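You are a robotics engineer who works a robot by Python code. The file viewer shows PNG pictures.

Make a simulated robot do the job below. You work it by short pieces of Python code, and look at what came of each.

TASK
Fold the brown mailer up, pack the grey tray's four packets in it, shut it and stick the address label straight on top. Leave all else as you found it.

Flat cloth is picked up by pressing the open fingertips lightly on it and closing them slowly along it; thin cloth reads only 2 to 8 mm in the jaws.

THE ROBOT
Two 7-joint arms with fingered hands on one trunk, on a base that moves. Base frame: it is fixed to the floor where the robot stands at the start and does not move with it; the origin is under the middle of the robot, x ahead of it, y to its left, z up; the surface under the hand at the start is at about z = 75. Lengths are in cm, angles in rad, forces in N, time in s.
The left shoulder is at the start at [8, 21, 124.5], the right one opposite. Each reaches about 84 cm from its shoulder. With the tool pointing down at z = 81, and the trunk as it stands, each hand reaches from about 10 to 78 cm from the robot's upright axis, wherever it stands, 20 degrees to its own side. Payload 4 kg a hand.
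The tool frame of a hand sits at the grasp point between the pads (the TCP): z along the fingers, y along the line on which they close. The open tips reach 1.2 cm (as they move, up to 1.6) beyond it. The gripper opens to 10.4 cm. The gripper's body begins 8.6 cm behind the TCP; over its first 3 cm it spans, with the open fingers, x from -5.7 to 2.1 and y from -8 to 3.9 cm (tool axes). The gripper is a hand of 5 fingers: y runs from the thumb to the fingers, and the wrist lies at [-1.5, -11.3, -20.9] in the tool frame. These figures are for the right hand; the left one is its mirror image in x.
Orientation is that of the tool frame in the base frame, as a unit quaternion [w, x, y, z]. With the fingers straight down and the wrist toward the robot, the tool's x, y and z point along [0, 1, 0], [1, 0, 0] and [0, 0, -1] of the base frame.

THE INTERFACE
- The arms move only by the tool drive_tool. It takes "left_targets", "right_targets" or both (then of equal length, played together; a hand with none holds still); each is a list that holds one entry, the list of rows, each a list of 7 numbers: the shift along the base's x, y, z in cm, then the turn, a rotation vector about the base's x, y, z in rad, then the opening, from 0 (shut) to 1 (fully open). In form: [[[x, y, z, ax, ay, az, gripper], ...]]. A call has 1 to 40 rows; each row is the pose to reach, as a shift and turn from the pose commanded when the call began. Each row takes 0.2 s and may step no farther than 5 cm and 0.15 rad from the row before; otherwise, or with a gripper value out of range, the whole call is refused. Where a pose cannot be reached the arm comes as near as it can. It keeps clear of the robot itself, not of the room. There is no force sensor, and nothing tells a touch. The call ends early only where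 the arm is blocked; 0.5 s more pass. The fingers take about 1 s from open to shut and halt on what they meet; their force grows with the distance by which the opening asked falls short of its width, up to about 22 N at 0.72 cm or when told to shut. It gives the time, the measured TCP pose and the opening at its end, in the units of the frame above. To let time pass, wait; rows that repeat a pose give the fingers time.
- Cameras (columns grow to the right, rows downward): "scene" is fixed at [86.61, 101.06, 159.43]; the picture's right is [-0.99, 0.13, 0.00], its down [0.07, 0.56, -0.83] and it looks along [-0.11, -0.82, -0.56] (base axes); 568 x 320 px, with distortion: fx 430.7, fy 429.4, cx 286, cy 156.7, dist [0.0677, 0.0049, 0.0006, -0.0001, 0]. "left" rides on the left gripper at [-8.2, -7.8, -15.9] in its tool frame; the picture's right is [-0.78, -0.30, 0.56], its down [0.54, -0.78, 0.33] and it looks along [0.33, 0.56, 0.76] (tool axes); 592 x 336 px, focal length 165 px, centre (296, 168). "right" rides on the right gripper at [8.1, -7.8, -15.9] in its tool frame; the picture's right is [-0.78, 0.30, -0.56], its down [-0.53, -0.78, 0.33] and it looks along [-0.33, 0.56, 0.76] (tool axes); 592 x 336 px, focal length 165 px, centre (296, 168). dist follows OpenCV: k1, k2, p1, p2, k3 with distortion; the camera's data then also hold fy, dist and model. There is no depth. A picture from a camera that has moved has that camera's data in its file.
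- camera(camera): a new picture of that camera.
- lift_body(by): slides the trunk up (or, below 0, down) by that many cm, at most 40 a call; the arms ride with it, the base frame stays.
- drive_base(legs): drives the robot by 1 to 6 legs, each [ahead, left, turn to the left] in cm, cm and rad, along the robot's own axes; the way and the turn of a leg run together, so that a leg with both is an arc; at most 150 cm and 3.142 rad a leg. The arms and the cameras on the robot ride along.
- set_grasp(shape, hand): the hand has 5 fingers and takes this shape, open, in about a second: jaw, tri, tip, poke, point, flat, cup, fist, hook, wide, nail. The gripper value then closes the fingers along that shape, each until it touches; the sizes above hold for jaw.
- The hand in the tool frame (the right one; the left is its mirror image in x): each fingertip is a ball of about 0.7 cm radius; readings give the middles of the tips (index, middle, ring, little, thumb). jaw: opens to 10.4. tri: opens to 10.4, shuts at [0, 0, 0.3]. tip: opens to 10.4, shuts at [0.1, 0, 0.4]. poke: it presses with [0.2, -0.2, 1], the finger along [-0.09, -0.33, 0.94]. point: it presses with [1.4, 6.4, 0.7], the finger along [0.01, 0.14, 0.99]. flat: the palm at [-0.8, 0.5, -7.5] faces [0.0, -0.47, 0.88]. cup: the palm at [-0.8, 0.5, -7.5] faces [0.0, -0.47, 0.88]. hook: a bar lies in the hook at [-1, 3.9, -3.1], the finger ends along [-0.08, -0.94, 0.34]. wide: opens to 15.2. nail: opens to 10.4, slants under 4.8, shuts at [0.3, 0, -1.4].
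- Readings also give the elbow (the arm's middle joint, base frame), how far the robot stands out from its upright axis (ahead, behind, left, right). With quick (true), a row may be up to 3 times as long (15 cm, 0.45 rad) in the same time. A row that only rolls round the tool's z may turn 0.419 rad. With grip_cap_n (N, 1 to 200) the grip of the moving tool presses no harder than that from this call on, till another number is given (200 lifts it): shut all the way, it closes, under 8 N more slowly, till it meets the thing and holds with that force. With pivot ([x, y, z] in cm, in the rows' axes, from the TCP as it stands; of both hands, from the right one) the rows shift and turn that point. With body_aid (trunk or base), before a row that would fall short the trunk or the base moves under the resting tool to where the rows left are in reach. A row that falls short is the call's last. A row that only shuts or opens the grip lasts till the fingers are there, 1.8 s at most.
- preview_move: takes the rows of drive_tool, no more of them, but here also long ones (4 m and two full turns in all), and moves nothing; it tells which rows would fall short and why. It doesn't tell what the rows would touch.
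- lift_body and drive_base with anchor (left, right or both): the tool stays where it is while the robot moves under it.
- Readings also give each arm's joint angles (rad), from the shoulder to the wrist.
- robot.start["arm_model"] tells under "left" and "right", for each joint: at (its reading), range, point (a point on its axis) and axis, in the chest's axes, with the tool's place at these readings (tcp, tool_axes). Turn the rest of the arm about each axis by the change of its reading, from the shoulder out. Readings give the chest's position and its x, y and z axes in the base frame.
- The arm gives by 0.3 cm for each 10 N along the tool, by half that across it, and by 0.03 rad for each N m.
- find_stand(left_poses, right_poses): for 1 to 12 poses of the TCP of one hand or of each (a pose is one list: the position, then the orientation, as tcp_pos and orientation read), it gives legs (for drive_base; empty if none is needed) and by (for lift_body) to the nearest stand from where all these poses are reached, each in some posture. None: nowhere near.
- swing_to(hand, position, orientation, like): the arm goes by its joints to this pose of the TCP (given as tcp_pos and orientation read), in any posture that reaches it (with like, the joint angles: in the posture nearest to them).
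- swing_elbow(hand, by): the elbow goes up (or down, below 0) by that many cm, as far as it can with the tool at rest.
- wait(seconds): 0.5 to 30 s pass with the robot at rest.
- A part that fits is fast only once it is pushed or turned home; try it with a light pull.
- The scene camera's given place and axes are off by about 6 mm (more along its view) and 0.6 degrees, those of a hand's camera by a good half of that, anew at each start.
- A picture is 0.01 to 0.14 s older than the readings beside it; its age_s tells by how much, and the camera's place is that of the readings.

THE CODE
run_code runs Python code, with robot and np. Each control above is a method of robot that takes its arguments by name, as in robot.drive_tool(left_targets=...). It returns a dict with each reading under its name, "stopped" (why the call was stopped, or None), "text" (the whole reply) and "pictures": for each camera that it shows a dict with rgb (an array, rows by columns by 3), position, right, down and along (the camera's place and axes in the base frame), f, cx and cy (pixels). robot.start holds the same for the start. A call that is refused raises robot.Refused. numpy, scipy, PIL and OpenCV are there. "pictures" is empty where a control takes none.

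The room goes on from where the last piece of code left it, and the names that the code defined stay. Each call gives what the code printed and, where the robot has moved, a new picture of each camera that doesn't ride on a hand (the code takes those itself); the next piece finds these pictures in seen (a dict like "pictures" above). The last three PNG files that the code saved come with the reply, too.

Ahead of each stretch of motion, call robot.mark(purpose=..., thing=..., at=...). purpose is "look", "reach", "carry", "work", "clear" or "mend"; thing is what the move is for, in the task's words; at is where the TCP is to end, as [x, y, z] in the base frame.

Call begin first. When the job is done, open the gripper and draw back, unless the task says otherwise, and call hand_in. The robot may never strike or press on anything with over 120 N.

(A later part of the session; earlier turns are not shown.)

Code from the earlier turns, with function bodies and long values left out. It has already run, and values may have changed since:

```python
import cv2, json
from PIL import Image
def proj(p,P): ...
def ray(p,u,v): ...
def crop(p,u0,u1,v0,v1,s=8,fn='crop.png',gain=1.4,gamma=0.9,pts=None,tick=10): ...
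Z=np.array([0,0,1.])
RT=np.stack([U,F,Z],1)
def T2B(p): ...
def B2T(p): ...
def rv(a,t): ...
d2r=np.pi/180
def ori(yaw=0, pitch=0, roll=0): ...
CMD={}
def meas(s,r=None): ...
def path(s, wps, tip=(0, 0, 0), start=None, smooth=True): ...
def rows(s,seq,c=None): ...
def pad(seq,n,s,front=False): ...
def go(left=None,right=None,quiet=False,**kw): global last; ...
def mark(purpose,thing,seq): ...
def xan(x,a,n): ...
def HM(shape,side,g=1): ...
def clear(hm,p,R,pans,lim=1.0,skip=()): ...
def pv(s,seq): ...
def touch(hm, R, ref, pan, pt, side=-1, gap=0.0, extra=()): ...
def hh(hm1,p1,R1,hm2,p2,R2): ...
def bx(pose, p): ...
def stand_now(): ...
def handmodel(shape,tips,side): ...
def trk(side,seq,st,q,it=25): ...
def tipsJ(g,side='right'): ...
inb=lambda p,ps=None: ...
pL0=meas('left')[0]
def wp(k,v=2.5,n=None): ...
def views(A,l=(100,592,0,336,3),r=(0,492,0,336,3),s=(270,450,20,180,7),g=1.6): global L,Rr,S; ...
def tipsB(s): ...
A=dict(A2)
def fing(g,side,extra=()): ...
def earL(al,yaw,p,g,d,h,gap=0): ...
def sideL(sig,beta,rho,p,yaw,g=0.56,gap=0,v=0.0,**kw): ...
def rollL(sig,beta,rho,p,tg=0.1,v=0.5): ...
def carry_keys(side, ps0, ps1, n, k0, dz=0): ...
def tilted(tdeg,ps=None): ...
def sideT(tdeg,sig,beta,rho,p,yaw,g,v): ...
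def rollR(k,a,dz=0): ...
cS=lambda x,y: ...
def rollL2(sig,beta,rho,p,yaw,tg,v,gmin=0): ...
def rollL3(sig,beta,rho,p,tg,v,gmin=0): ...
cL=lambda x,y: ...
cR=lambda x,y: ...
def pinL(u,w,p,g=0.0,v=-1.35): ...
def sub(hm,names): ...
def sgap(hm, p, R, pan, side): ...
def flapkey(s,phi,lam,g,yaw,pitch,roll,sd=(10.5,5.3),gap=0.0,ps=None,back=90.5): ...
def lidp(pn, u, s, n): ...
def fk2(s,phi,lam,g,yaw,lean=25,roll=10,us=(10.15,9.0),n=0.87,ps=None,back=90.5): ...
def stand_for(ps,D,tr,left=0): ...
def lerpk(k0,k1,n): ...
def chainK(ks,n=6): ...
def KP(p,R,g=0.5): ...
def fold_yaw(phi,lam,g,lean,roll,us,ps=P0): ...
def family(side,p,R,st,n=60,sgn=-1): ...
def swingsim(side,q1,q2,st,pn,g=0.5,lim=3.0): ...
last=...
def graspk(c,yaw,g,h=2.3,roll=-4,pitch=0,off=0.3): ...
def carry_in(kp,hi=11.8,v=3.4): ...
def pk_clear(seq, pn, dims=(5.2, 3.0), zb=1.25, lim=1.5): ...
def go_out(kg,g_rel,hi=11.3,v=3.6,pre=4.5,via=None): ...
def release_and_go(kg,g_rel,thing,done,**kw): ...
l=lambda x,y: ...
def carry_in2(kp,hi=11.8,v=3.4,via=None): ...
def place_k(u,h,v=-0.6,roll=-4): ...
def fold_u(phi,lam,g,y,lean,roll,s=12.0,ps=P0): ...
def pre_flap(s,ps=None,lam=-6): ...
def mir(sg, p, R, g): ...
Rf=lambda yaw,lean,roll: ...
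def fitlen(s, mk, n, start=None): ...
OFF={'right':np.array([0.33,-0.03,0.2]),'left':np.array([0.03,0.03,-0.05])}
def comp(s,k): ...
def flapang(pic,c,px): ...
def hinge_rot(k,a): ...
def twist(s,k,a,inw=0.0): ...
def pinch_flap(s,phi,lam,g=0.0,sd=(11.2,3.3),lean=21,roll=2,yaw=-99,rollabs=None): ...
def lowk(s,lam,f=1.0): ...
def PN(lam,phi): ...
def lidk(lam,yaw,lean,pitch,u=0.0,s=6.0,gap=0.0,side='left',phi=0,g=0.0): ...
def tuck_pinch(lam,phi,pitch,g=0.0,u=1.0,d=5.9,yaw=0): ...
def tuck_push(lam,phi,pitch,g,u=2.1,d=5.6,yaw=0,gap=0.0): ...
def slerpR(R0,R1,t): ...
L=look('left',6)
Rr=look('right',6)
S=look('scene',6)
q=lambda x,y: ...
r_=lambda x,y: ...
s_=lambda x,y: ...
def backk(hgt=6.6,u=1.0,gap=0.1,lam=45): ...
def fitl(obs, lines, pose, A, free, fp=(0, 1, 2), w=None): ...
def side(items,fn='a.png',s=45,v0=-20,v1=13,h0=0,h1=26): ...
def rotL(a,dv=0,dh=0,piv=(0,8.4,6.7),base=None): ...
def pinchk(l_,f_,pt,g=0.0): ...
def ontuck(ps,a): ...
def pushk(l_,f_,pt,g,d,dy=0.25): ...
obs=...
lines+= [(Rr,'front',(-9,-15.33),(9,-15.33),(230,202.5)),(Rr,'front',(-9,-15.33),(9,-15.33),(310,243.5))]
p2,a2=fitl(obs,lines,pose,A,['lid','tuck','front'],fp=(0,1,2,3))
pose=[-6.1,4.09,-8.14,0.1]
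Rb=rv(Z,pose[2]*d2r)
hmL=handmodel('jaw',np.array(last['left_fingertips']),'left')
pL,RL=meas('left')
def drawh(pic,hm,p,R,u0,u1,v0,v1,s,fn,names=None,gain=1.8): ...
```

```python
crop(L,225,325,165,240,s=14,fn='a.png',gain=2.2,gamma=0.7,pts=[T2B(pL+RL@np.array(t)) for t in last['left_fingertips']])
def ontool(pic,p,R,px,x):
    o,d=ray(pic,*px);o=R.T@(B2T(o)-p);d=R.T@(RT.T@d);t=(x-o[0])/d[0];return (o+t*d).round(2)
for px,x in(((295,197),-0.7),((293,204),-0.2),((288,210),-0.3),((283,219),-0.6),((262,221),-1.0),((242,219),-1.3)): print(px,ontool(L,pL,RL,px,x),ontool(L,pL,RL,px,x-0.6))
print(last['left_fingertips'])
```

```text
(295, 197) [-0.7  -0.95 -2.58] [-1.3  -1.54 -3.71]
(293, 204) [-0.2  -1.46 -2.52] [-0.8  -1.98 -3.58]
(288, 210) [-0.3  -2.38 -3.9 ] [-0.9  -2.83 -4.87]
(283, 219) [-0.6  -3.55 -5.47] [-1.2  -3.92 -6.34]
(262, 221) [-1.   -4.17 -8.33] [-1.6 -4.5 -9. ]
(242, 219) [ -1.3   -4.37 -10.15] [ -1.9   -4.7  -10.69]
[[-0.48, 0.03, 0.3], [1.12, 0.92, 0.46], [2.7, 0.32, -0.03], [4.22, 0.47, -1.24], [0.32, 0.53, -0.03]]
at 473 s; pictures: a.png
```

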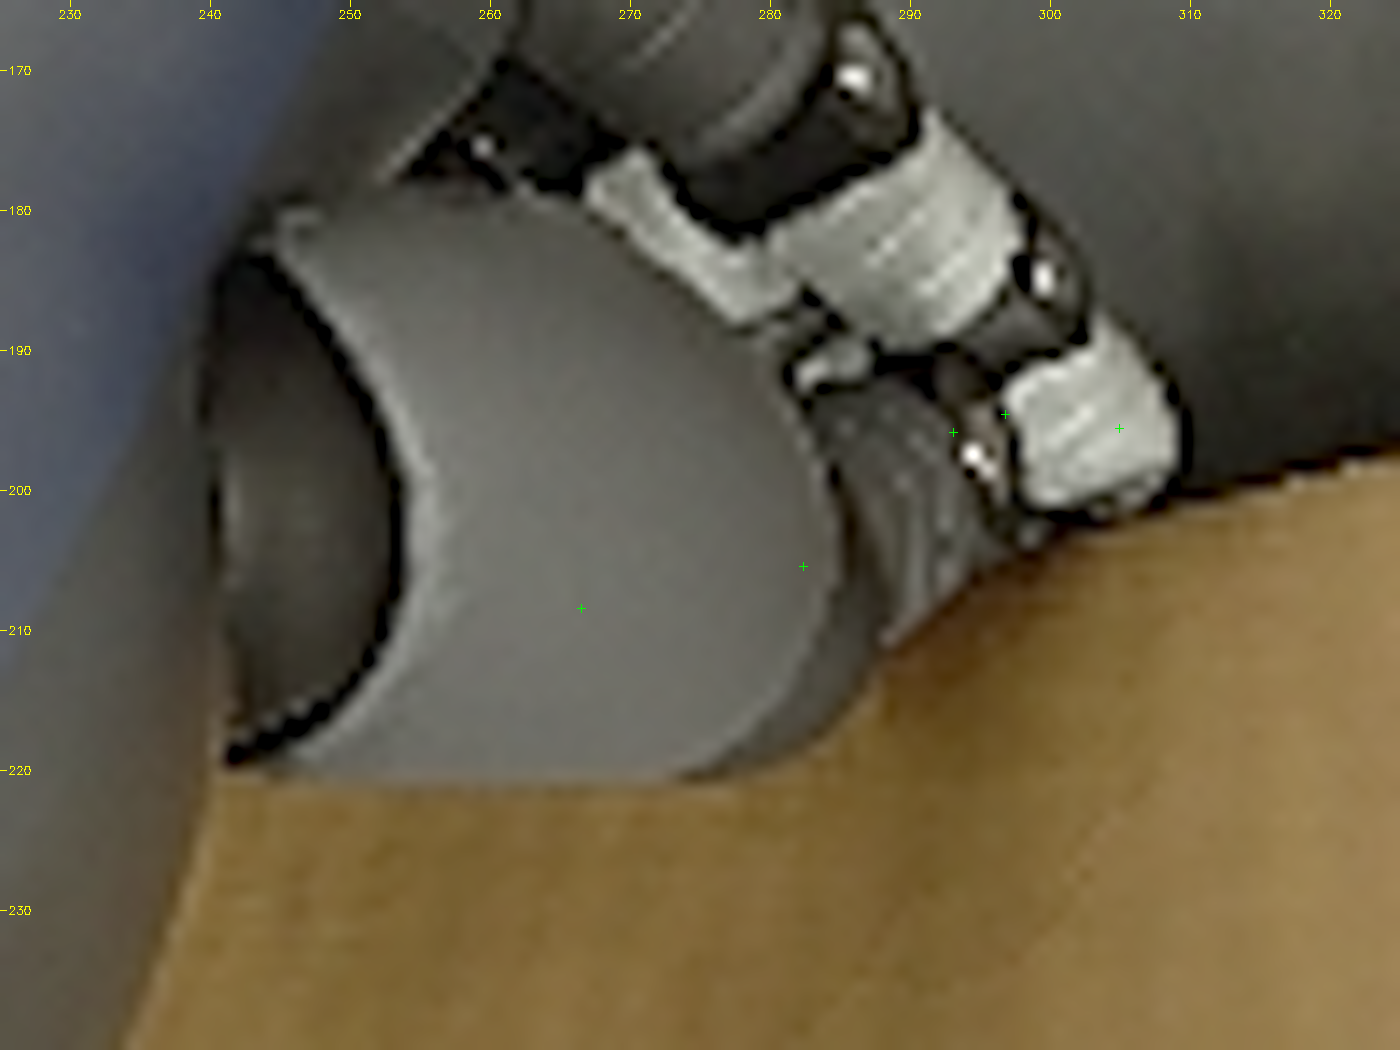

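```python
Wl=np.array([1.5,-11.3,-20.9]);e_=np.array([0,0.627,0.779]);n1=np.array([0,-0.779,0.627]);n2=np.array([1.,0,0])
cyl=np.array([Wl+e_*t+3.45*(np.cos(b)*n1+np.sin(b)*n2) for t in np.arange(3,10.5,0.4) for b in np.linspace(-1.2,1.2,13)])
thb=np.array([[0,-1.5,-2.4],[-0.2,-2.4,-3.9],[-0.5,-3.55,-5.5],[-1,-4.2,-8.3]])
def lamof(k,pts):
    P=np.array([inb(k[0]+k[1]@x) for x in pts]);dv=7.55-P[:,1];dh=P[:,2]-7.95;r=np.hypot(dv,dh);a=np.degrees(np.arctan2(dv,dh)+0.15/r);a[r>14.9]=0;i=a.argmax();return round(a[i],1),round(r[i],1)
BL=(CMD['left'][0].copy(),CMD['left'][1].copy());OFF['left']=pL-CMD['left'][0]
def rockL(a): return rotL(a,piv=(0,7.85,7.4),base=(pL,CMD['left'][1]))
def ballk(v,h,pt=62,g=0.25,u=1.9):
    R=Rb@ori(0,pt);return [bx(pose,(u,v,h))-R@tipsJ(g)[1],R,g]
hmR=HM('jaw','right',0.25)
for a,kb in((0,ballk(-6.2,13.1,67)),(20,ballk(-6.2,13,66)),(28,ballk(-6.3,12.3,63)),(35,ballk(-6.5,11.2,60)),(42,ballk(-6.8,10.2,58)),(46,ballk(-7,9.8,58))):
    k=rockL(a);print(a,'cyl',lamof(k,cyl),'thumb',lamof(k,thb),'tips',np.array([inb(k[0]+k[1]@np.array(t)) for t in last['left_fingertips']])[[0,2,4],1:].round(1).tolist(),'wrist',inb(k[0]+k[1]@Wl).round(1),hh(hmL,k[0],k[1],hmR,kb[0],kb[1]))
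sl=path('left',[wp(comp('left',rockL(a)),2) for a in(14,28,42)]);print(len(sl),pv('left',sl))
q=np.array(last['left_joint angles']);print(trk('left',sl,stand_now(),q))
print(tipsB('right'))
```

```text
0 cyl (np.float64(27.2), np.float64(14.8)) thumb (np.float64(18.4), np.float64(5.3)) tips [[8.5, 6.7], [8.1, 6.4], [8.9, 6.8]] wrist [-3.3  0.6 29. ] wrist/index 9.4
20 cyl (np.float64(48.1), np.float64(14.8)) thumb (np.float64(40.8), np.float64(5.3)) tips [[8.7, 7.0], [8.5, 6.5], [9.0, 7.2]] wrist [-3.3 -6.4 25.2] wrist/index 3.8
28 cyl (np.float64(56.4), np.float64(14.9)) thumb (np.float64(50.5), np.float64(1.6)) tips [[8.8, 7.1], [8.6, 6.6], [9.0, 7.3]] wrist [-3.3 -8.7 23. ] wrist/index 1.8
35 cyl (np.float64(63.6), np.float64(14.5)) thumb (np.float64(59.9), np.float64(1.6)) tips [[8.8, 7.3], [8.7, 6.7], [9.0, 7.5]] wrist [ -3.3 -10.5  20.9] wrist/index 0.7
42 cyl (np.float64(70.9), np.float64(11.8)) thumb (np.float64(69.1), np.float64(1.7)) tips [[8.8, 7.4], [8.8, 6.8], [9.0, 7.6]] wrist [ -3.3 -12.   18.6] wrist/palm -0.7
46 cyl (np.float64(75.1), np.float64(11.8)) thumb (np.float64(74.2), np.float64(1.7)) tips [[8.8, 7.4], [8.8, 6.9], [9.0, 7.7]] wrist [ -3.3 -12.7  17.1] wrist/palm -1.5
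6 left hand would fall short: row 6 (row 6: the arm would meet the other arm; short by 0.1 cm and 0.157 rad; the last pose is in reach with the trunk moved by -5.0 cm; with body_aid the robot looks for a place from which the rows are in reach)
(np.float64(0.0), np.float64(0.72), 23, array([ 0.05882226,  0.72776995, -1.16033766,  1.01545905, -0.56368697,
       -0.88314223,  1.8158884 ]))
[[ 0.08 -6.19 12.85]
 [ 1.77 -6.17 13.1 ]
 [ 3.36 -6.48 13.16]
 [ 4.93 -7.55 13.89]
 [ 0.62 -7.9   9.27]]
at 473 s; pictures: scene
```

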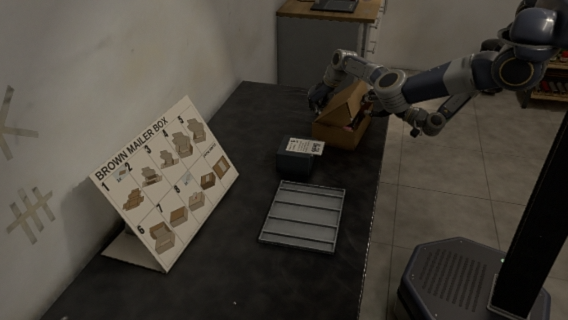

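```python
def rockL(a,b):
    # swing by b about the normal of the heel's plane, at the thumb tip; then rock by a about the hinge
    R0=CMD0L[1];c=pL0+R0@np.array([0.2,0.3,0]);n=Rb@np.array([0,np.cos(27*d2r),np.sin(27*d2r)]);Rs=rv(n,-b*d2r)
    return rotL(a,piv=(0,7.85,7.4),base=(c+Rs@(pL0-c),Rs@R0))
CMD0L=[CMD['left'][0].copy(),CMD['left'][1].copy()];pL0=pL.copy()
for a,b,kb in((0,0,ballk(-6.2,13.1,67)),(18,10,ballk(-6.2,13,66)),(28,14,ballk(-6.3,12.3,62)),(35,15,ballk(-6.5,11.2,60)),(40,15,ballk(-6.8,10.2,60)),(44,15,ballk(-7,9.8,60))):
    k=rockL(a,b);print(a,'cyl',lamof(k,cyl),'thumb',lamof(k,thb),'tips',np.array([inb(k[0]+k[1]@np.array(t)) for t in last['left_fingertips']])[[0,2,4],1:].round(1).tolist(),'wrist',inb(k[0]+k[1]@Wl).round(1),'cam',inb(k[0]+k[1]@[-8.4,-8.4,-16.8]).round(1),hh(hmL,k[0],k[1],hmR,kb[0],kb[1]),clear(hmR,kb[0],kb[1],PN(60,110),1.0,skip=('tuck','lid')))
sl=path('left',[wp(comp('left',rockL(a,b)),2) for a,b in((18,10),(28,14),(35,15),(41,15))]);print(len(sl),pv('left',sl))
print(trk('left',sl,stand_now(),q))
```

```text
0 cyl (np.float64(27.2), np.float64(14.8)) thumb (np.float64(18.4), np.float64(5.3)) tips [[8.5, 6.7], [8.1, 6.4], [8.9, 6.8]] wrist [-3.3  0.6 29. ] cam [ 6.6  5.  26.4] wrist/index 9.4 ['front-thumb 0.6']
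18 cyl (np.float64(46.1), np.float64(14.7)) thumb (np.float64(38.4), np.float64(5.2)) tips [[8.6, 7.1], [8.7, 6.2], [9.0, 7.1]] wrist [-7.3 -5.  24.9] cam [ 3.2 -1.3 25.1] wrist/index 6.0 ['front-thumb 0.5']
28 cyl (np.float64(56.5), np.float64(14.6)) thumb (np.float64(50.2), np.float64(1.5)) tips [[8.6, 7.2], [9.1, 6.3], [9.1, 7.3]] wrist [-8.8 -7.3 22.1] cam [ 1.8 -4.3 23.3] cam/middle 4.8 ['front-thumb 0.2']
35 cyl (np.float64(63.8), np.float64(10.3)) thumb (np.float64(59.8), np.float64(1.5)) tips [[8.6, 7.3], [9.2, 6.4], [9.1, 7.5]] wrist [-9.2 -8.9 20. ] cam [ 1.4 -6.2 21.7] cam/middle 3.6 ['front-thumb 0.2']
40 cyl (np.float64(69.1), np.float64(10.4)) thumb (np.float64(66.5), np.float64(1.5)) tips [[8.6, 7.4], [9.3, 6.5], [9.1, 7.6]] wrist [-9.2 -9.9 18.5] cam [ 1.4 -7.4 20.5] cam/middle 3.1 ['front-thumb 0.5']
44 cyl (np.float64(73.3), np.float64(10.4)) thumb (np.float64(71.7), np.float64(1.6)) tips [[8.6, 7.5], [9.4, 6.6], [9.0, 7.7]] wrist [ -9.2 -10.6  17.3] cam [ 1.4 -8.3 19.4] cam/middle 2.3 ['front-thumb 0.7']
6 every row is in reach
(np.float64(0.0), np.float64(0.74), 22, array([ 0.2130116 ,  0.63505375, -1.05842477,  1.07822593, -0.45950044,
       -0.48404839,  1.54964041]))
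at 473 s; pictures: scene
```

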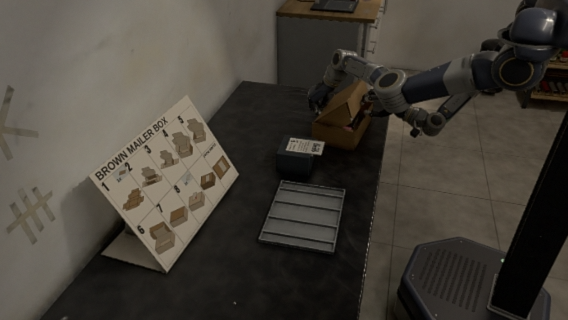

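```python
pR,RR_=meas('right');OFF['right']=pR-CMD['right'][0]
def rk(a,b,dv=-0.25):
    k=rockL(a,b);k[0]=k[0]+Rb@np.array([0,dv,0]);return comp('left',k)
sl=path('left',[wp(rk(18,10,-0.15),2,2.7),wp(rk(28,14),2,2.3)])
sr=fitlen('right',[comp('right',ballk(v_,h_,p_)) for v_,h_,p_ in((-6.2,13.1,65),(-6.2,13.1,63),(-6.2,13.05,61),(-6.25,12.7,59),(-6.35,12.25,58))],len(sl))
print(len(sl),robot.preview_move(left_targets=[rows('left',sl)],right_targets=[rows('right',sr)])['text'].split('\n')[0])
mark('work','lid of the mailer',sl)
go(sl,sr)
A['lid']=56;A['tuck']=111
views(A,r=(60,420,80,336,4),s=(300,410,70,160,12))
print(tipsB('right'));print(tipsB('left'))
```

```text
5 every row is in reach
stopped: None t 475.0
left [-3.71 12.05  7.53] y [0.11 0.96 0.25] z [ 0.45  0.18 -0.87] w 0.0 q [ 0.28  0.88 -1.34  1.09  0.1  -0.64  1.46] elb [-42. -16.  25.]
right [-6.25 -3.75 10.66] y [0.08 0.52 0.85] z [ 0.12  0.84 -0.53] w 2.6 q [ 0.84  0.55 -2.13  1.53 -1.35 -1.14  1.97] elb [ 16. -44.  20.]
left err [-0.    0.18  0.29] 0.007 tips [[-0.46, 0.12, 0.32], [1.23, 0.97, 0.59], [2.7, -0.01, -0.14], [4.22, 0.47, -1.24], [0.44, 0.54, -0.12]]
right err [0.32 0.06 0.23] 0.008 tips [[0.56, 1.81, 0.35], [-1.1, 1.88, 0.41], [-2.72, 1.99, 0.11], [-4.3, 2.27, -1.14], [-0.03, -2.18, 0.28]]
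[[ 0.42 -6.53 12.02]
 [ 2.08 -6.45 12.03]
 [ 3.7  -6.65 12.28]
 [ 5.28 -7.58 13.17]
 [ 0.98 -8.7   8.66]]
[[ 1.79  8.37  7.47]
 [ 0.35  9.4   6.75]
 [-1.27  8.4   6.53]
 [-3.12  8.73  6.98]
 [ 0.77  8.75  7.59]]
at 476 s; pictures: scene, a.png, b.png, c.png
```

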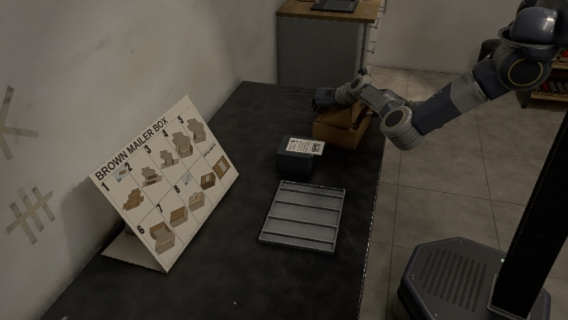

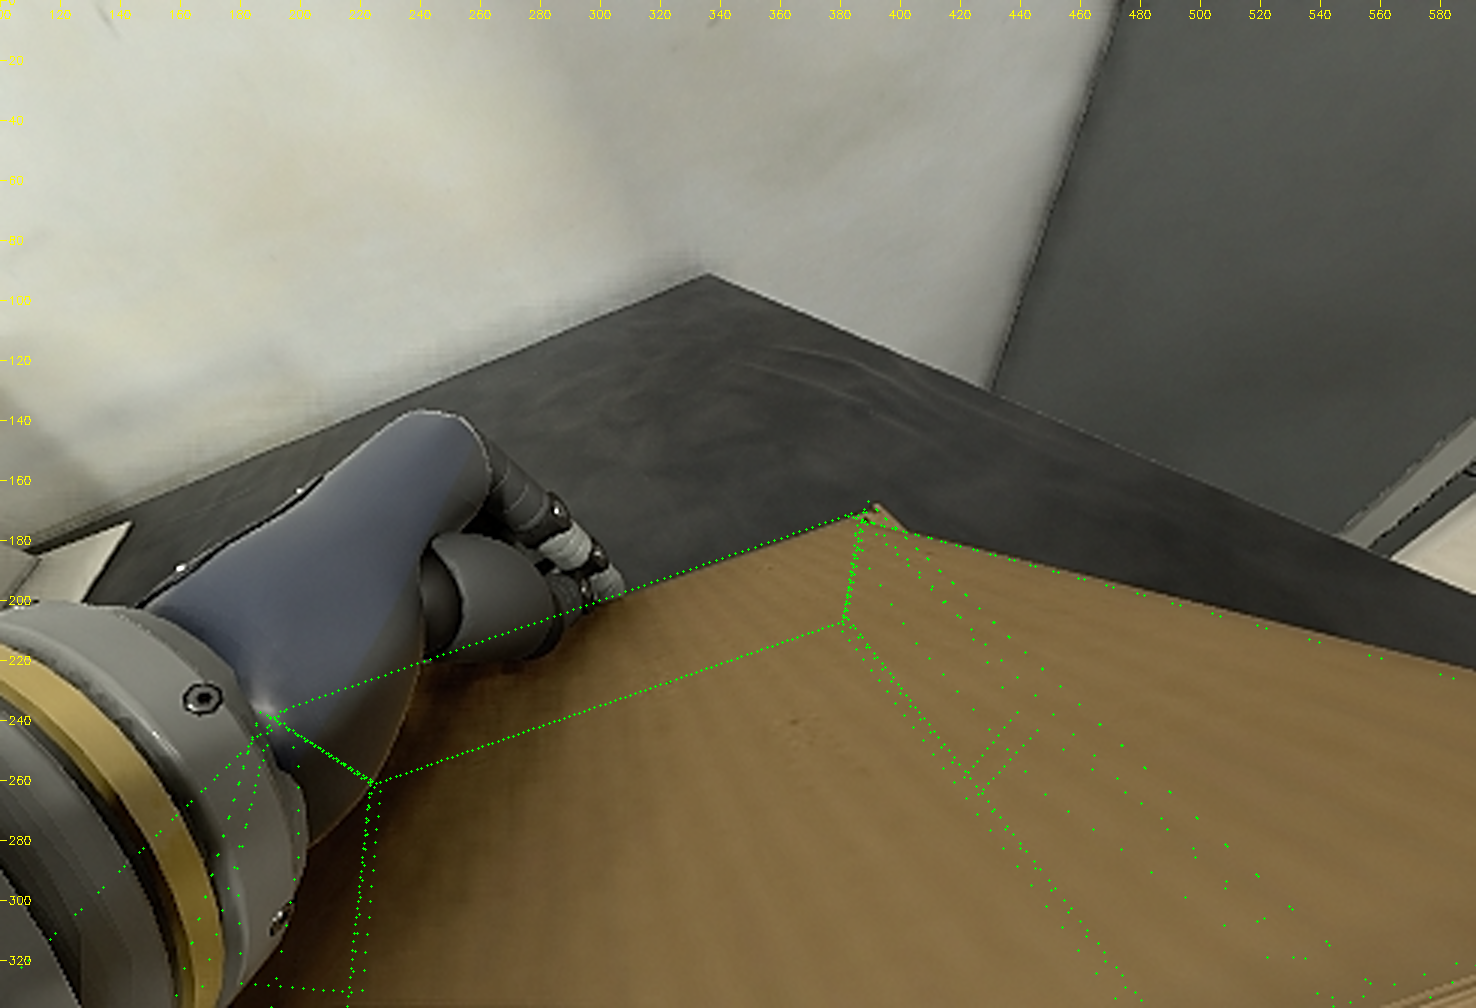

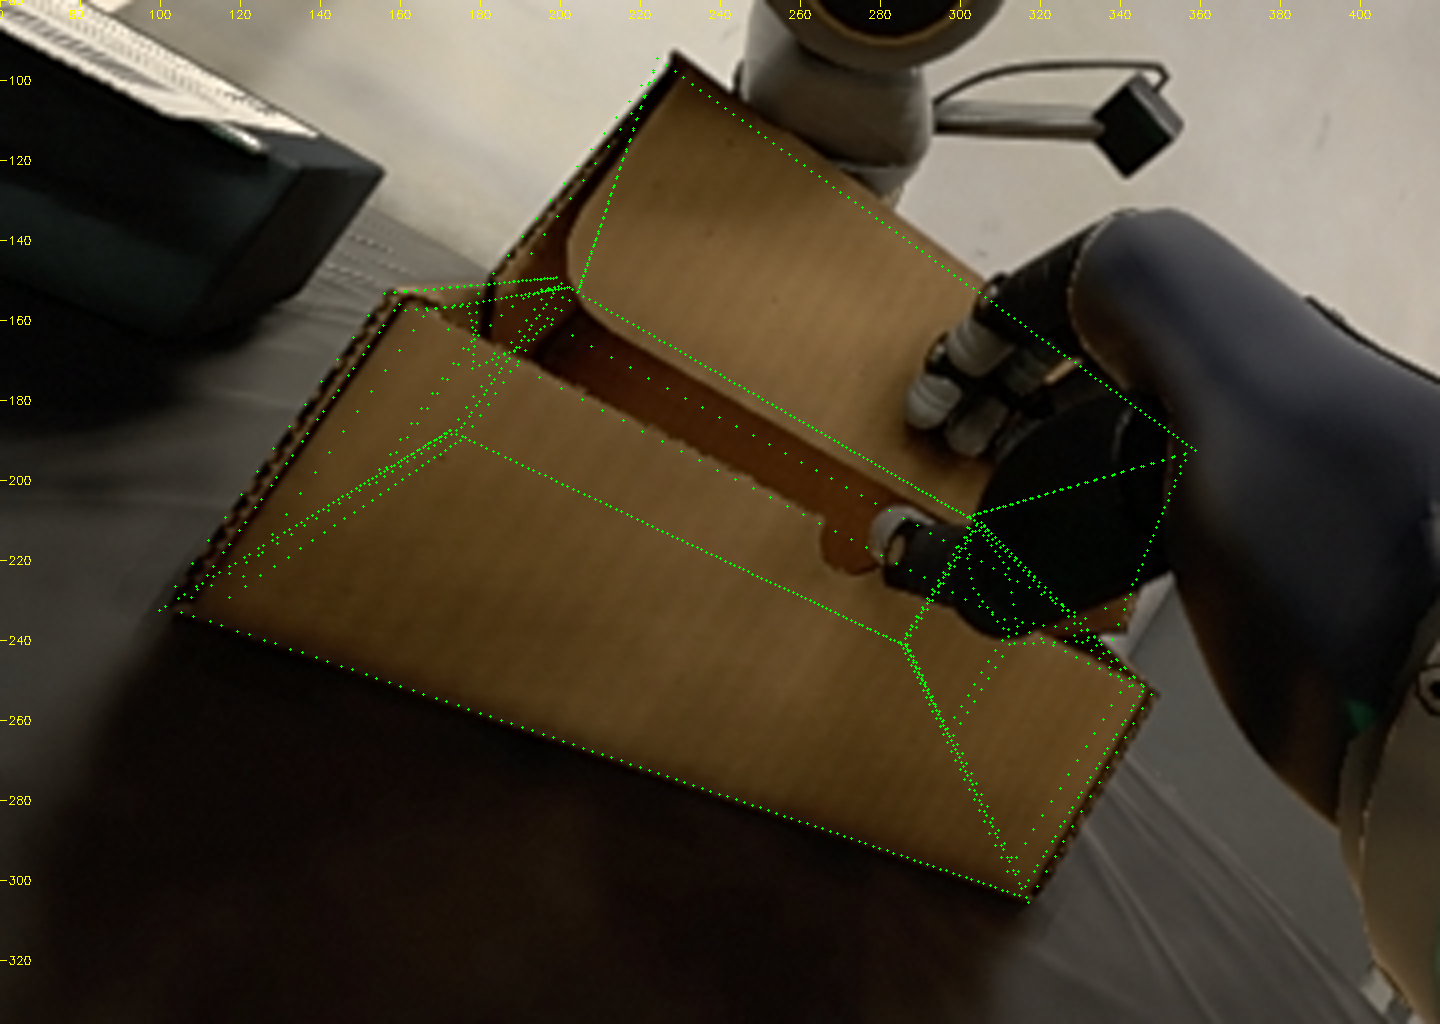

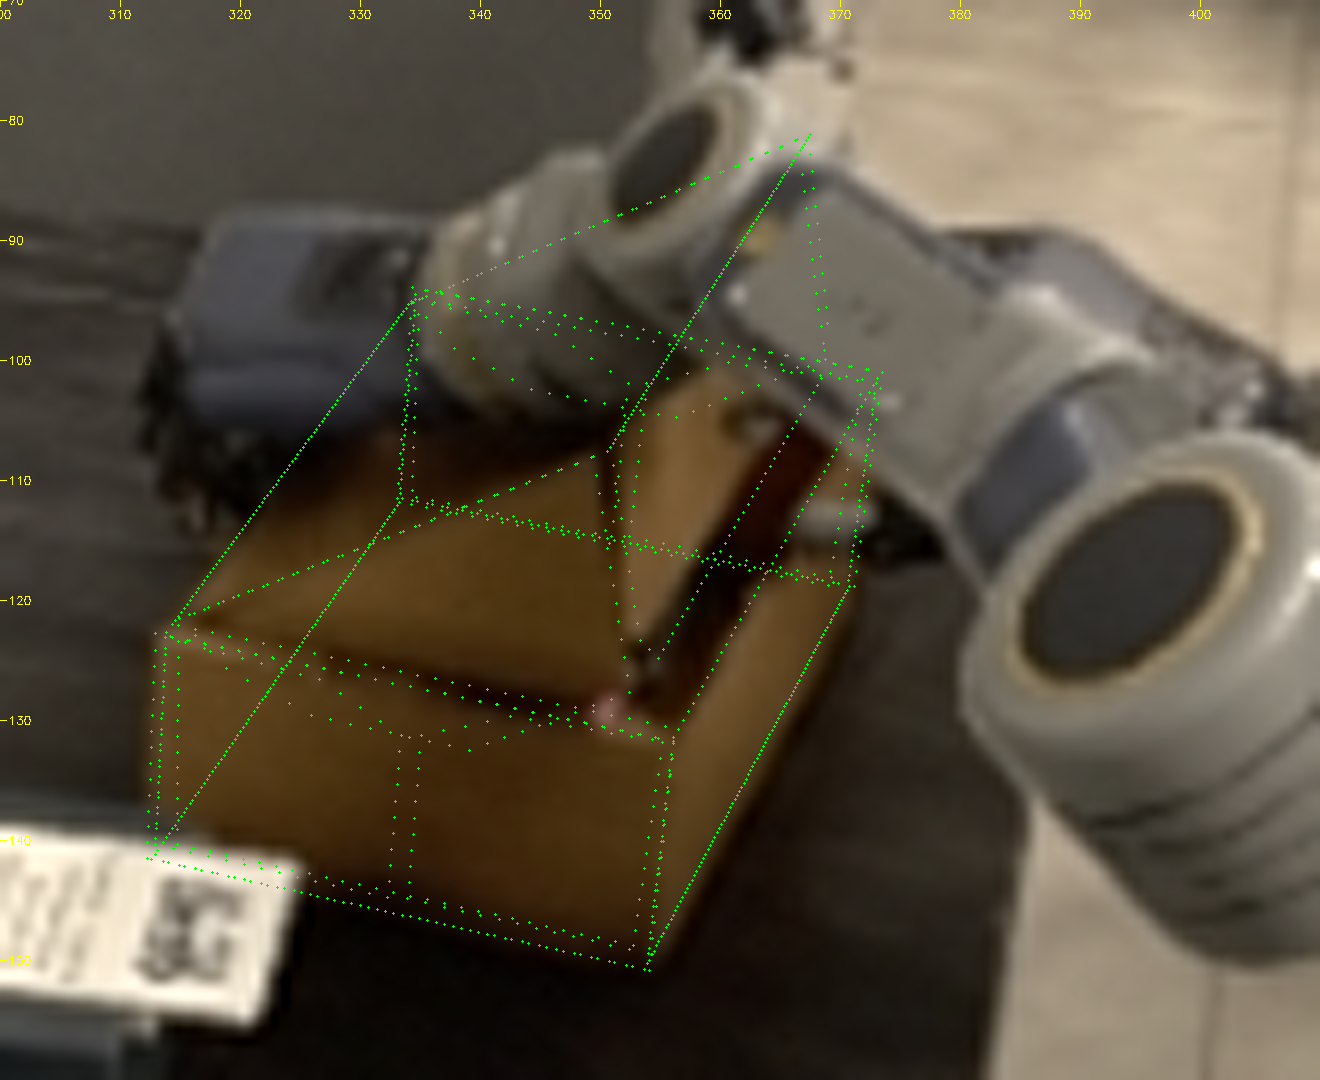

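```python
pR,RR_=meas('right');OFF['right']=pR-CMD['right'][0]
sl=path('left',[wp(rk(35,15,-0.3),2,2.5),wp(rk(42,15,-0.35),2,2.5)])
sr=fitlen('right',[comp('right',ballk(v_,h_,p_)) for v_,h_,p_ in((-6.55,11.8,58),(-6.7,11.4,58),(-6.85,10.95,58),(-7.05,10.45,58),(-7.3,10.0,58))],len(sl))
print(len(sl),robot.preview_move(left_targets=[rows('left',sl)],right_targets=[rows('right',sr)])['text'].split('\n')[0])
mark('work','lid of the mailer',sl)
go(sl,sr)
A['lid']=68;A['tuck']=106
views(A,r=(60,420,80,336,4),s=(300,410,70,160,12))
print(tipsB('right'));print(tipsB('left'))
```

```text
5 every row is in reach
stopped: None t 477.2
left [-3.63 11.81  7.91] y [0.1  0.87 0.48] z [ 0.49  0.38 -0.79] w 0.0 q [ 0.29  0.71 -1.27  1.12 -0.48 -0.54  1.72] elb [-42. -20.  22.]
right [-6.56 -4.78  8.38] y [0.08 0.52 0.85] z [ 0.12  0.84 -0.53] w 2.71 q [ 0.84  0.53 -2.18  1.47 -1.39 -1.18  2.04] elb [ 15. -45.  20.]
left err [0.1  0.04 0.5 ] 0.001 tips [[-0.44, -0.24, 0.24], [1.17, 1.02, 0.57], [2.7, -0.01, -0.14], [4.21, 0.39, -1.21], [0.36, 0.67, 0.0]]
right err [ 0.3  -0.09  0.1 ] 0.005 tips [[0.61, 2.15, 0.36], [-1.07, 1.77, 0.28], [-2.72, 1.99, 0.11], [-4.3, 2.27, -1.14], [-0.03, -2.18, 0.28]]
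[[ 0.21 -7.4  10.02]
 [ 1.88 -7.68  9.73]
 [ 3.54 -7.71 10.  ]
 [ 5.12 -8.63 10.89]
 [ 0.83 -9.76  6.38]]
[[ 1.86  7.81  7.78]
 [ 0.53  9.37  7.5 ]
 [-1.14  8.45  6.96]
 [-2.97  8.61  7.41]
 [ 1.02  8.65  8.09]]
at 477 s; pictures: scene, a.png, b.png, c.png
```

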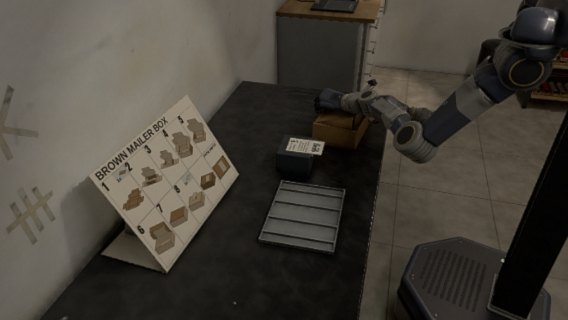

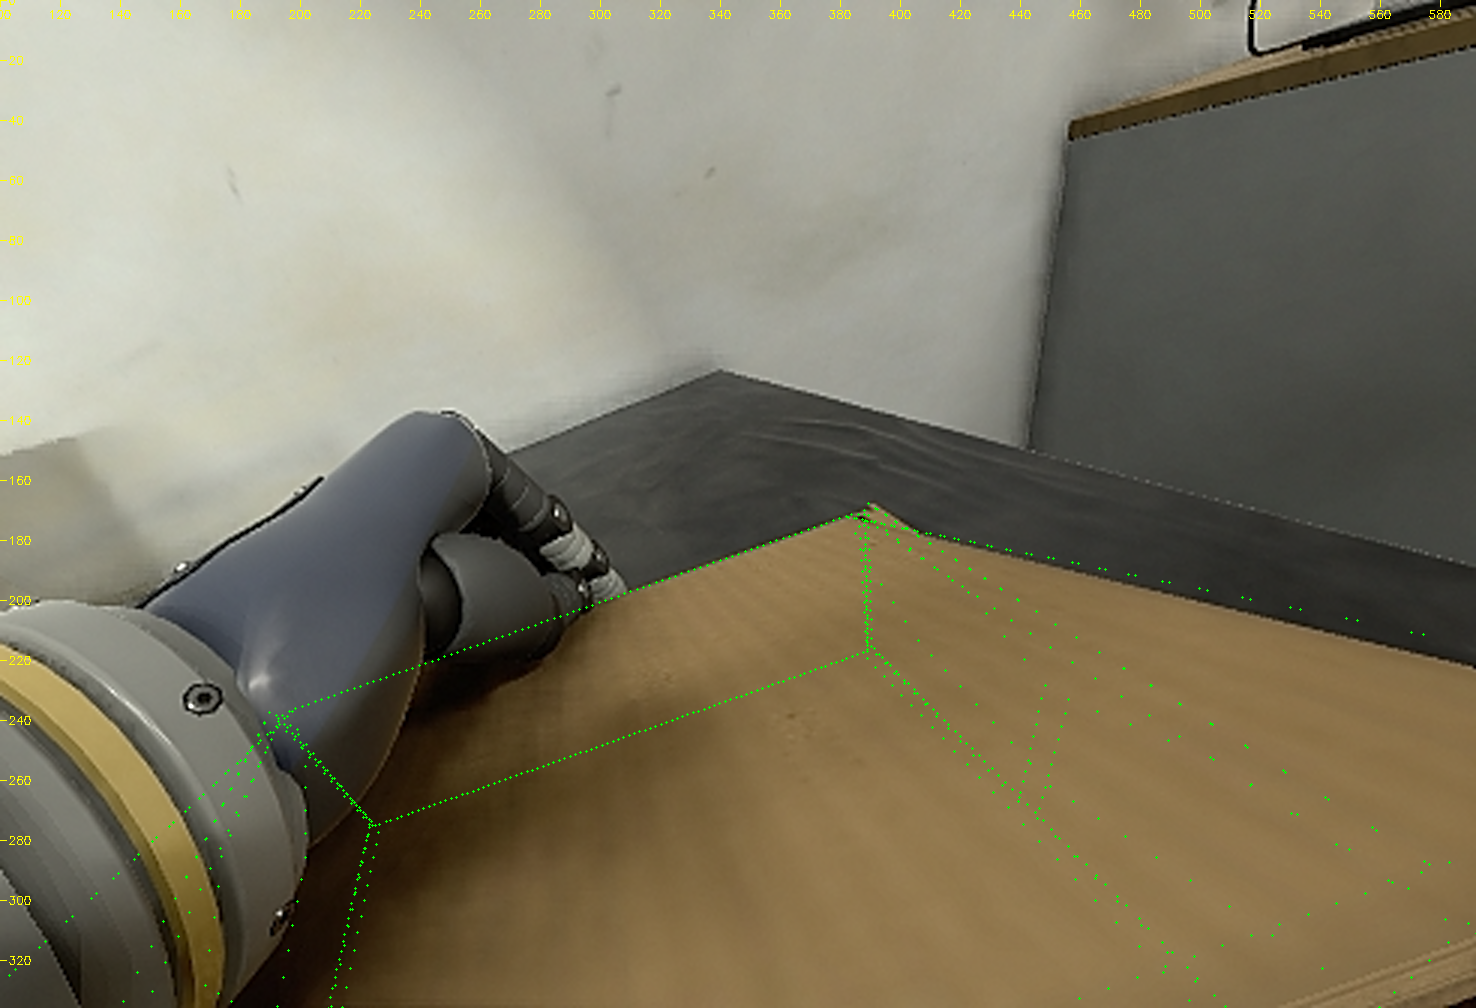

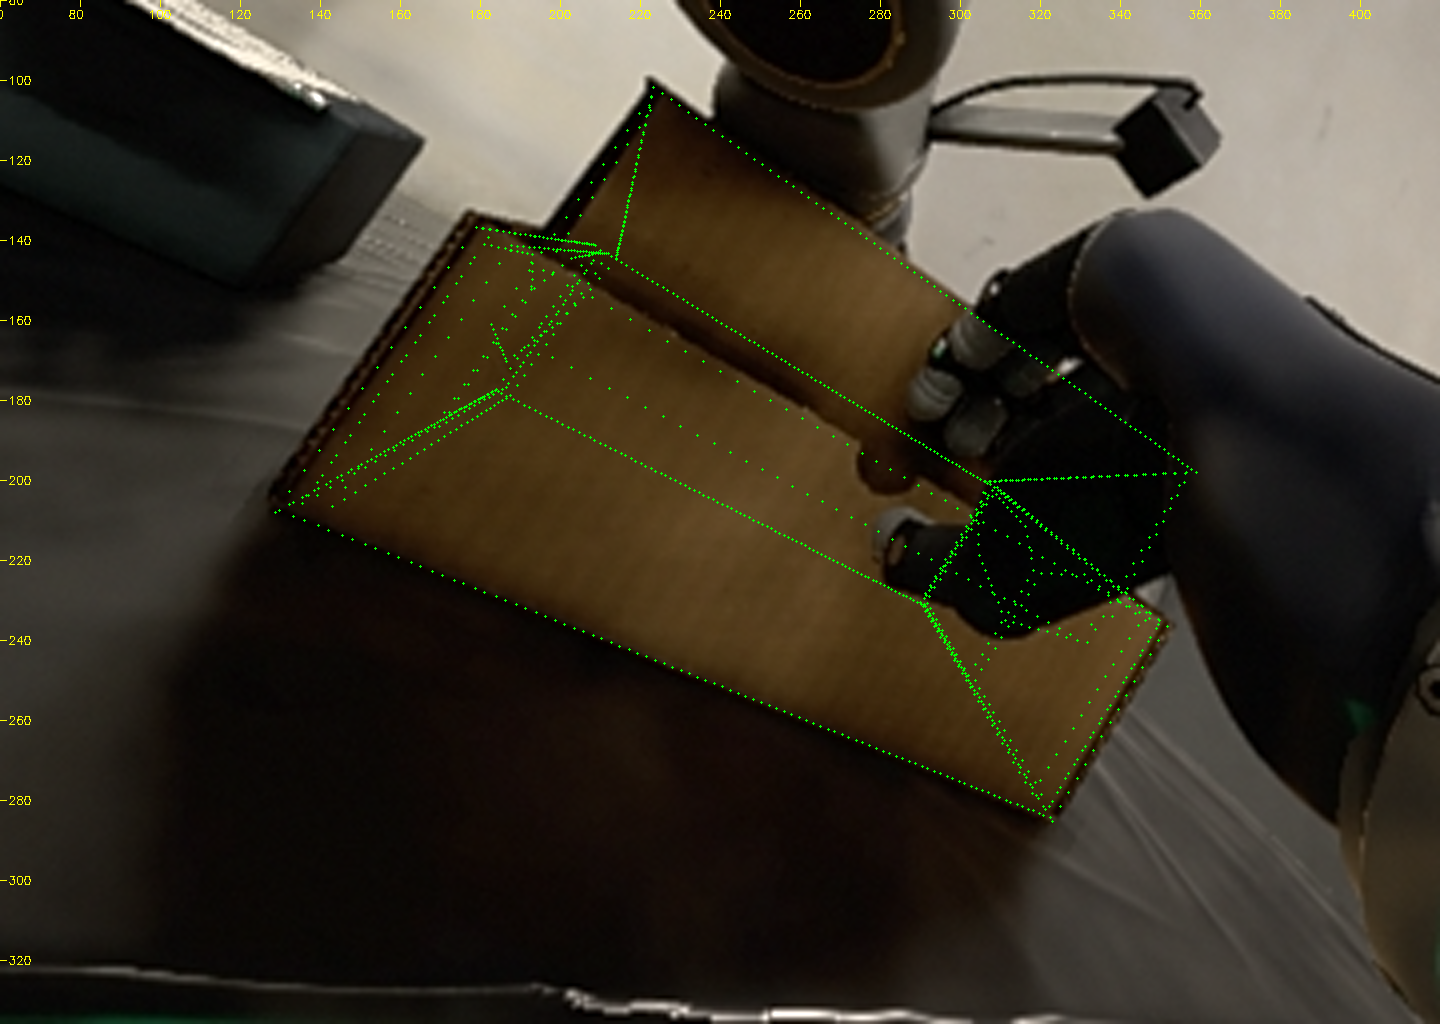

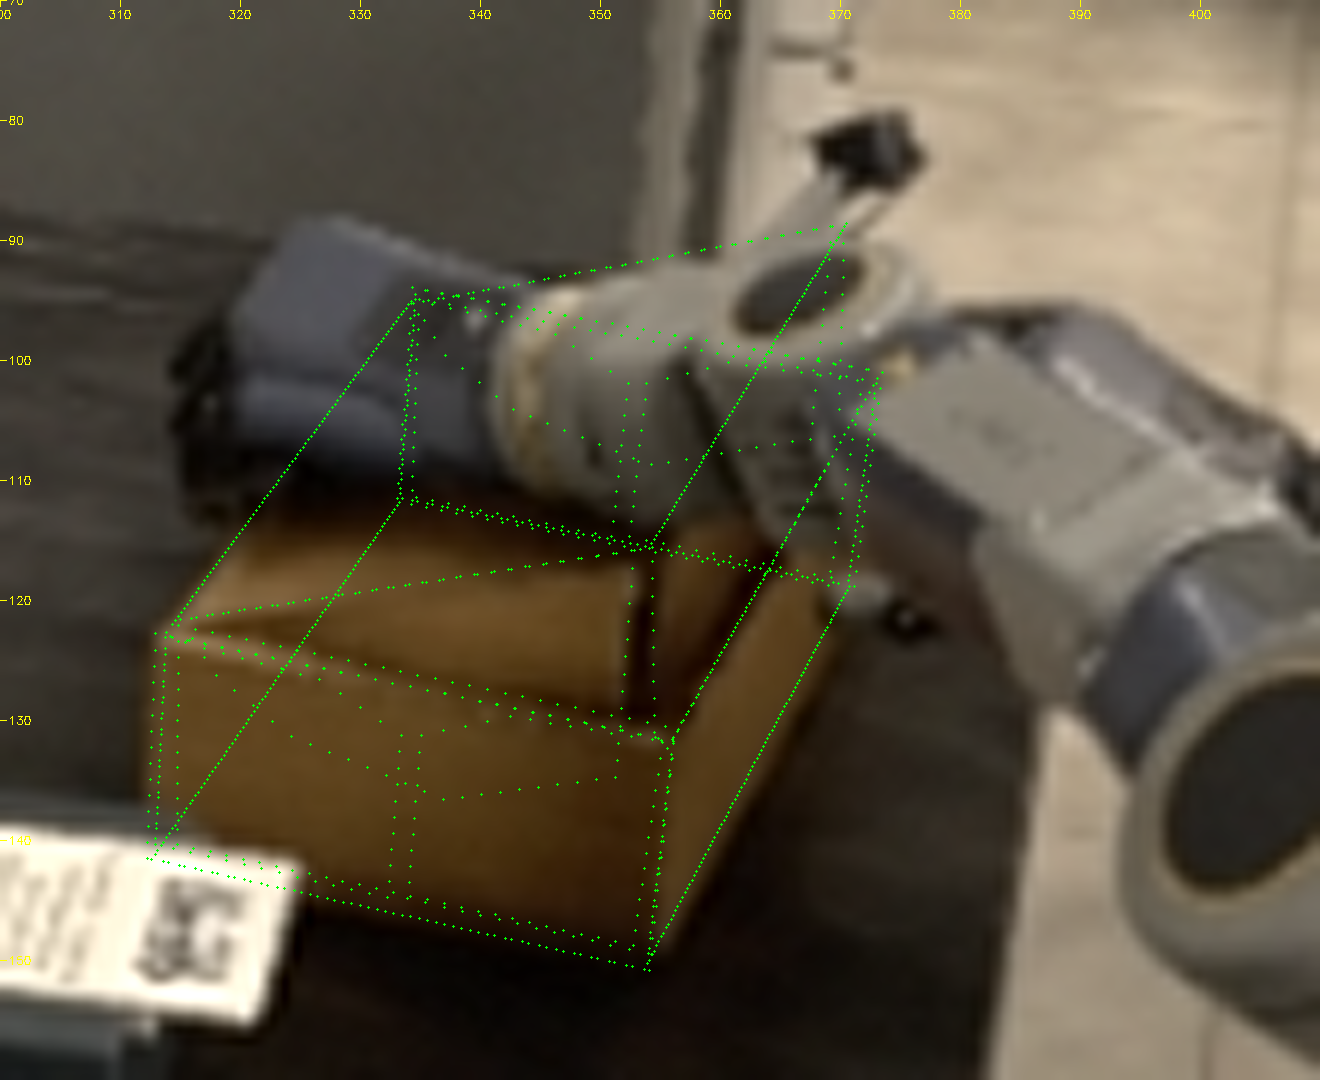

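```python
pR,RR_=meas('right');OFF['right']=pR-CMD['right'][0];pL,RL=meas('left');OFF['left']=pL-CMD['left'][0]
hmL=handmodel('jaw',np.array(last['left_fingertips']),'left')
pose=[-6.1,4.12,-8.3,0.2];Rb=rv(Z,pose[2]*d2r)
def pressk(lam,s=13.0,u=7.3,pt=52,g=0.4,gap=-0.15):
    R=Rb@ori(0,pt);return [touch(fing(g,'right'),R,tipsJ(g)[1],PN(lam,92)['lid'],(u,15.33+s),-1,gap),R,g]
KR=[ballk(-8.7,10.2,58,0.25,2.8),ballk(-8.7,13.2,56,0.3,6.3),ballk(-7.2,15.2,54,0.36,7.6),pressk(68,u=7.6,gap=0.3),pressk(76,u=7.6),pressk(84.5,u=7.6)]
sr=path('right',[wp(comp('right',KR[0]),1.2),wp(comp('right',KR[1]),2.6),wp(comp('right',KR[2]),2.2),wp(comp('right',KR[3]),1.8),wp(comp('right',KR[4]),1.2),wp(comp('right',KR[5]),0.9)])
for i,k in enumerate(sr):
    k_=[k[0]+OFF['right'],k[1],k[2]];hm=HM('jaw','right',k[2]);lam=68 if i<=6 else 84.5
    print(i,inb(k_[0]+k_[1]@tipsJ(k[2])[1]).round(1),round(k[2],2),clear(hm,k_[0],k_[1],PN(lam,104 if lam<70 else 94),0.8),hh(hm,k_[0],k_[1],hmL,pL,RL))
kLab0=[np.array([-30.5,-0.5,11.5]),ori(3,55),0.3]
nl=Rb@np.array([0,0.37,0.93])
sl=path('left',[(CMD['left'][0]+nl*3+[-0.5,0,0],None,0.0,2.0),(np.array([-14,9,15.]),slerpR(CMD['left'][1],kLab0[1],0.3),0.1,3.4),(np.array([-25,2.5,14.]),slerpR(CMD['left'][1],kLab0[1],0.75),0.22,3.4),wp(kLab0,2.8)])
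for i,k in enumerate(sl):
    hm=HM('jaw','left',k[2]);print(i,k[0].round(1),clear(hm,k[0],k[1],PN(76,98),2.0))
print(len(sr),len(sl),pv('left',sl));print(trk('left',sl,stand_now(),np.array(last['left_joint angles'])))
```

```text
0 [ 2.5 -8.5 10.1] 0.25 [] middle/cam 3.2
1 [ 4.1 -8.8 11.1] 0.27 [] middle/cam 2.7
2 [ 6.3 -8.7 13.2] 0.3 [] index/cam 1.8
3 [ 7.5 -7.5 15.1] 0.35 [] index/cam 1.2
4 [ 7.7 -5.6 14.9] 0.38 ['lid-middle 0.6', 'tuck-middle 0.6'] index/cam 1.0
5 [ 7.6 -4.1 14. ] 0.4 ['front-thumb 0.7', 'lid-middle 0.3', 'tuck-thumb 0.1'] index/cam 1.0
6 [ 7.6 -4.5 12.8] 0.4 ['front-thumb -0.2', 'lid-index -0.7', 'tuck-little -0.3', 'dR-little -0.1'] index/cam 1.7
7 [ 7.6 -5.  11.7] 0.4 ['front-thumb 0.1', 'tuck-thumb 0.5'] index/cam 2.5
8 [ 7.6 -5.2 10.8] 0.4 ['front-thumb 0.3', 'lid-middle 0.7', 'tuck-thumb 0.7'] index/cam 3.3
9 [ 7.6 -5.3 10. ] 0.4 ['front-thumb 0.5', 'lid-middle -0.1', 'tuck-thumb 0.8'] index/cam 3.9
0 [-3.9 12.7  9.2] ['back-thumb 0.0', 'lid-thumb 0.0']
1 [-4.4 12.8 10.8] ['back-thumb 1.4', 'lid-thumb 1.4']
2 [-6.5 12.1 12.5] []
3 [-9.7 10.8 14. ] []
4 [-13.    9.4  14.9] []
5 [-15.8   8.1  15. ] []
6 [-18.6   6.4  14.8] []
7 [-21.4   4.7  14.5] []
8 [-24.    3.1  14.2] []
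9 [-26.4   1.7  13.6] []
10 [-28.5   0.5  12.7] []
11 [-30.5  -0.5  11.5] []
10 12 every row is in reach
(np.float64(0.0), np.float64(0.46), 23, array([ 1.1553877 , -0.68710196, -0.69909709,  1.75170076, -0.70186411,
        0.38959   ,  0.23660978]))
at 477 s; pictures: scene
```

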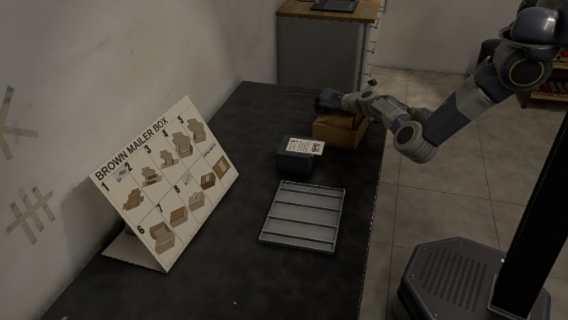

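```python
KR=[ballk(-8.7,10.2,58,0.25,2.8),ballk(-8.7,13.2,56,0.33,6.8),ballk(-7.2,15.1,53,0.44,8.2),pressk(68,13.4,8.2,50,0.5,0.3),pressk(76,13.4,8.0,50,0.5),pressk(84.5,13.4,7.8,50,0.5)]
sr=path('right',[wp(comp('right',KR[0]),1.2),wp(comp('right',KR[1]),2.6),wp(comp('right',KR[2]),2.2),wp(comp('right',KR[3]),1.8),wp(comp('right',KR[4]),1.2),wp(comp('right',KR[5]),0.9)])
gs=[0.25,0.29,0.34,0.42,0.5]
for i,k in enumerate(sr): k[2]=gs[min(i,4)]
SL=pad(sl,len(sl)+4,'left',front=True);SR=pad(sr,len(SL),'right')
for i,(k,kl) in enumerate(zip(SR,SL)):
    k_=[k[0]+OFF['right'],k[1],k[2]];hm=HM('jaw','right',k[2]);lam=68 if i<=5 else 84.5
    print(i,inb(k_[0]+k_[1]@tipsJ(k[2])[1]).round(1),clear(hm,k_[0],k_[1],PN(lam,104 if lam<70 else 94),0.8),hh(hm,k_[0],k_[1],hmL,kl[0]+OFF['left'],kl[1]))
t_=robot.preview_move(left_targets=[rows('left',SL)],right_targets=[rows('right',SR)])['text'].split('\n')[0];print(t_)
```

```text
0 [ 2.5 -8.5 10.1] [] middle/cam 3.2
1 [ 4.  -8.8 11.1] [] middle/cam 2.8
2 [ 6.4 -8.7 13. ] [] index/cam 2.2
3 [ 8.  -7.6 14.9] [] index/cam 1.8
4 [ 8.3 -5.6 14.9] ['lid-middle 0.6', 'tuck-middle 0.6'] index/cam 2.9
5 [ 8.2 -4.5 13.9] ['front-thumb 0.7', 'lid-middle 0.1', 'tuck-ring 0.8'] index/cam 4.1
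6 [ 8.1 -5.  12.8] [] palm/cam 6.0
7 [ 8.  -5.4 11.7] [] palm/cam 8.3
8 [ 7.9 -5.6 10.8] ['lid-middle 0.7'] palm/cam 10.4
9 [ 7.8 -5.7 10. ] ['lid-middle -0.1', 'tuck-ring 0.7'] palm/cam 11.4
10 [ 7.8 -5.7 10. ] ['lid-middle -0.1', 'tuck-ring 0.7'] cam/cam 10.9
11 [ 7.8 -5.7 10. ] ['lid-middle -0.1', 'tuck-ring 0.7'] cam/cam 9.1
12 [ 7.8 -5.7 10. ] ['lid-middle -0.1', 'tuck-ring 0.7'] cam/cam 7.6
13 [ 7.8 -5.7 10. ] ['lid-middle -0.1', 'tuck-ring 0.7'] cam/cam 6.6
14 [ 7.8 -5.7 10. ] ['lid-middle -0.1', 'tuck-ring 0.7'] cam/cam 5.9
15 [ 7.8 -5.7 10. ] ['lid-middle -0.1', 'tuck-ring 0.7'] cam/cam 5.7
every row is in reach
at 477 s; pictures: scene
```

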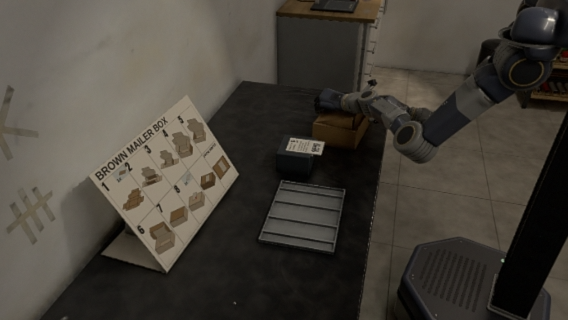

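```python
for i,k in enumerate(sl): k[2]=0.0 if i<4 else min(0.3,0.06*(i-3))
SL=pad(sl,len(sl)+5,'left',front=True);SR=pad(sr,len(SL),'right')
mark('work','lid of the mailer',SR)
go(SL,SR)
A['lid']=84.5;A['tuck']=93
views(A,l=(0,592,0,336,2.5) if False else (100,592,0,336,3),r=(60,420,80,336,4),s=(270,410,70,170,10))
print(tipsB('right'))
```

```text
stopped: None t 481.1
left [-30.58  -0.5   11.54] y [-0.03  0.57  0.82] z [-0.04  0.82 -0.57] w 3.07 q [ 1.53  0.61 -2.48  1.76 -1.33 -1.28  1.89] elb [-59. -34.  21.]
right [-0.6  -4.72  7.83] y [0.1  0.63 0.77] z [ 0.11  0.76 -0.64] w 5.18 q [ 1.    0.7  -2.26  1.6  -1.18 -1.05  2.  ] elb [ 20. -45.  23.]
left err [-0.08  0.    0.04] 0.006 tips [[-0.6, 2.16, 0.46], [1.09, 2.19, 0.45], [2.81, 2.24, -0.01], [4.21, 2.56, -1.17], [-0.04, -2.42, 0.32]]
right err [0.35 0.12 0.17] 0.007 tips [[0.63, 3.28, 0.38], [-1.01, 3.34, 0.3], [-2.8, 3.33, 0.05], [-4.21, 3.62, -1.2], [-0.13, -3.48, 0.27]]
[[ 6.11 -5.56 10.11]
 [ 7.75 -5.59 10.2 ]
 [ 9.54 -5.8  10.34]
 [10.95 -6.58 11.36]
 [ 6.83 -9.98  4.99]]
at 481 s; pictures: scene, a.png, b.png, c.png
```

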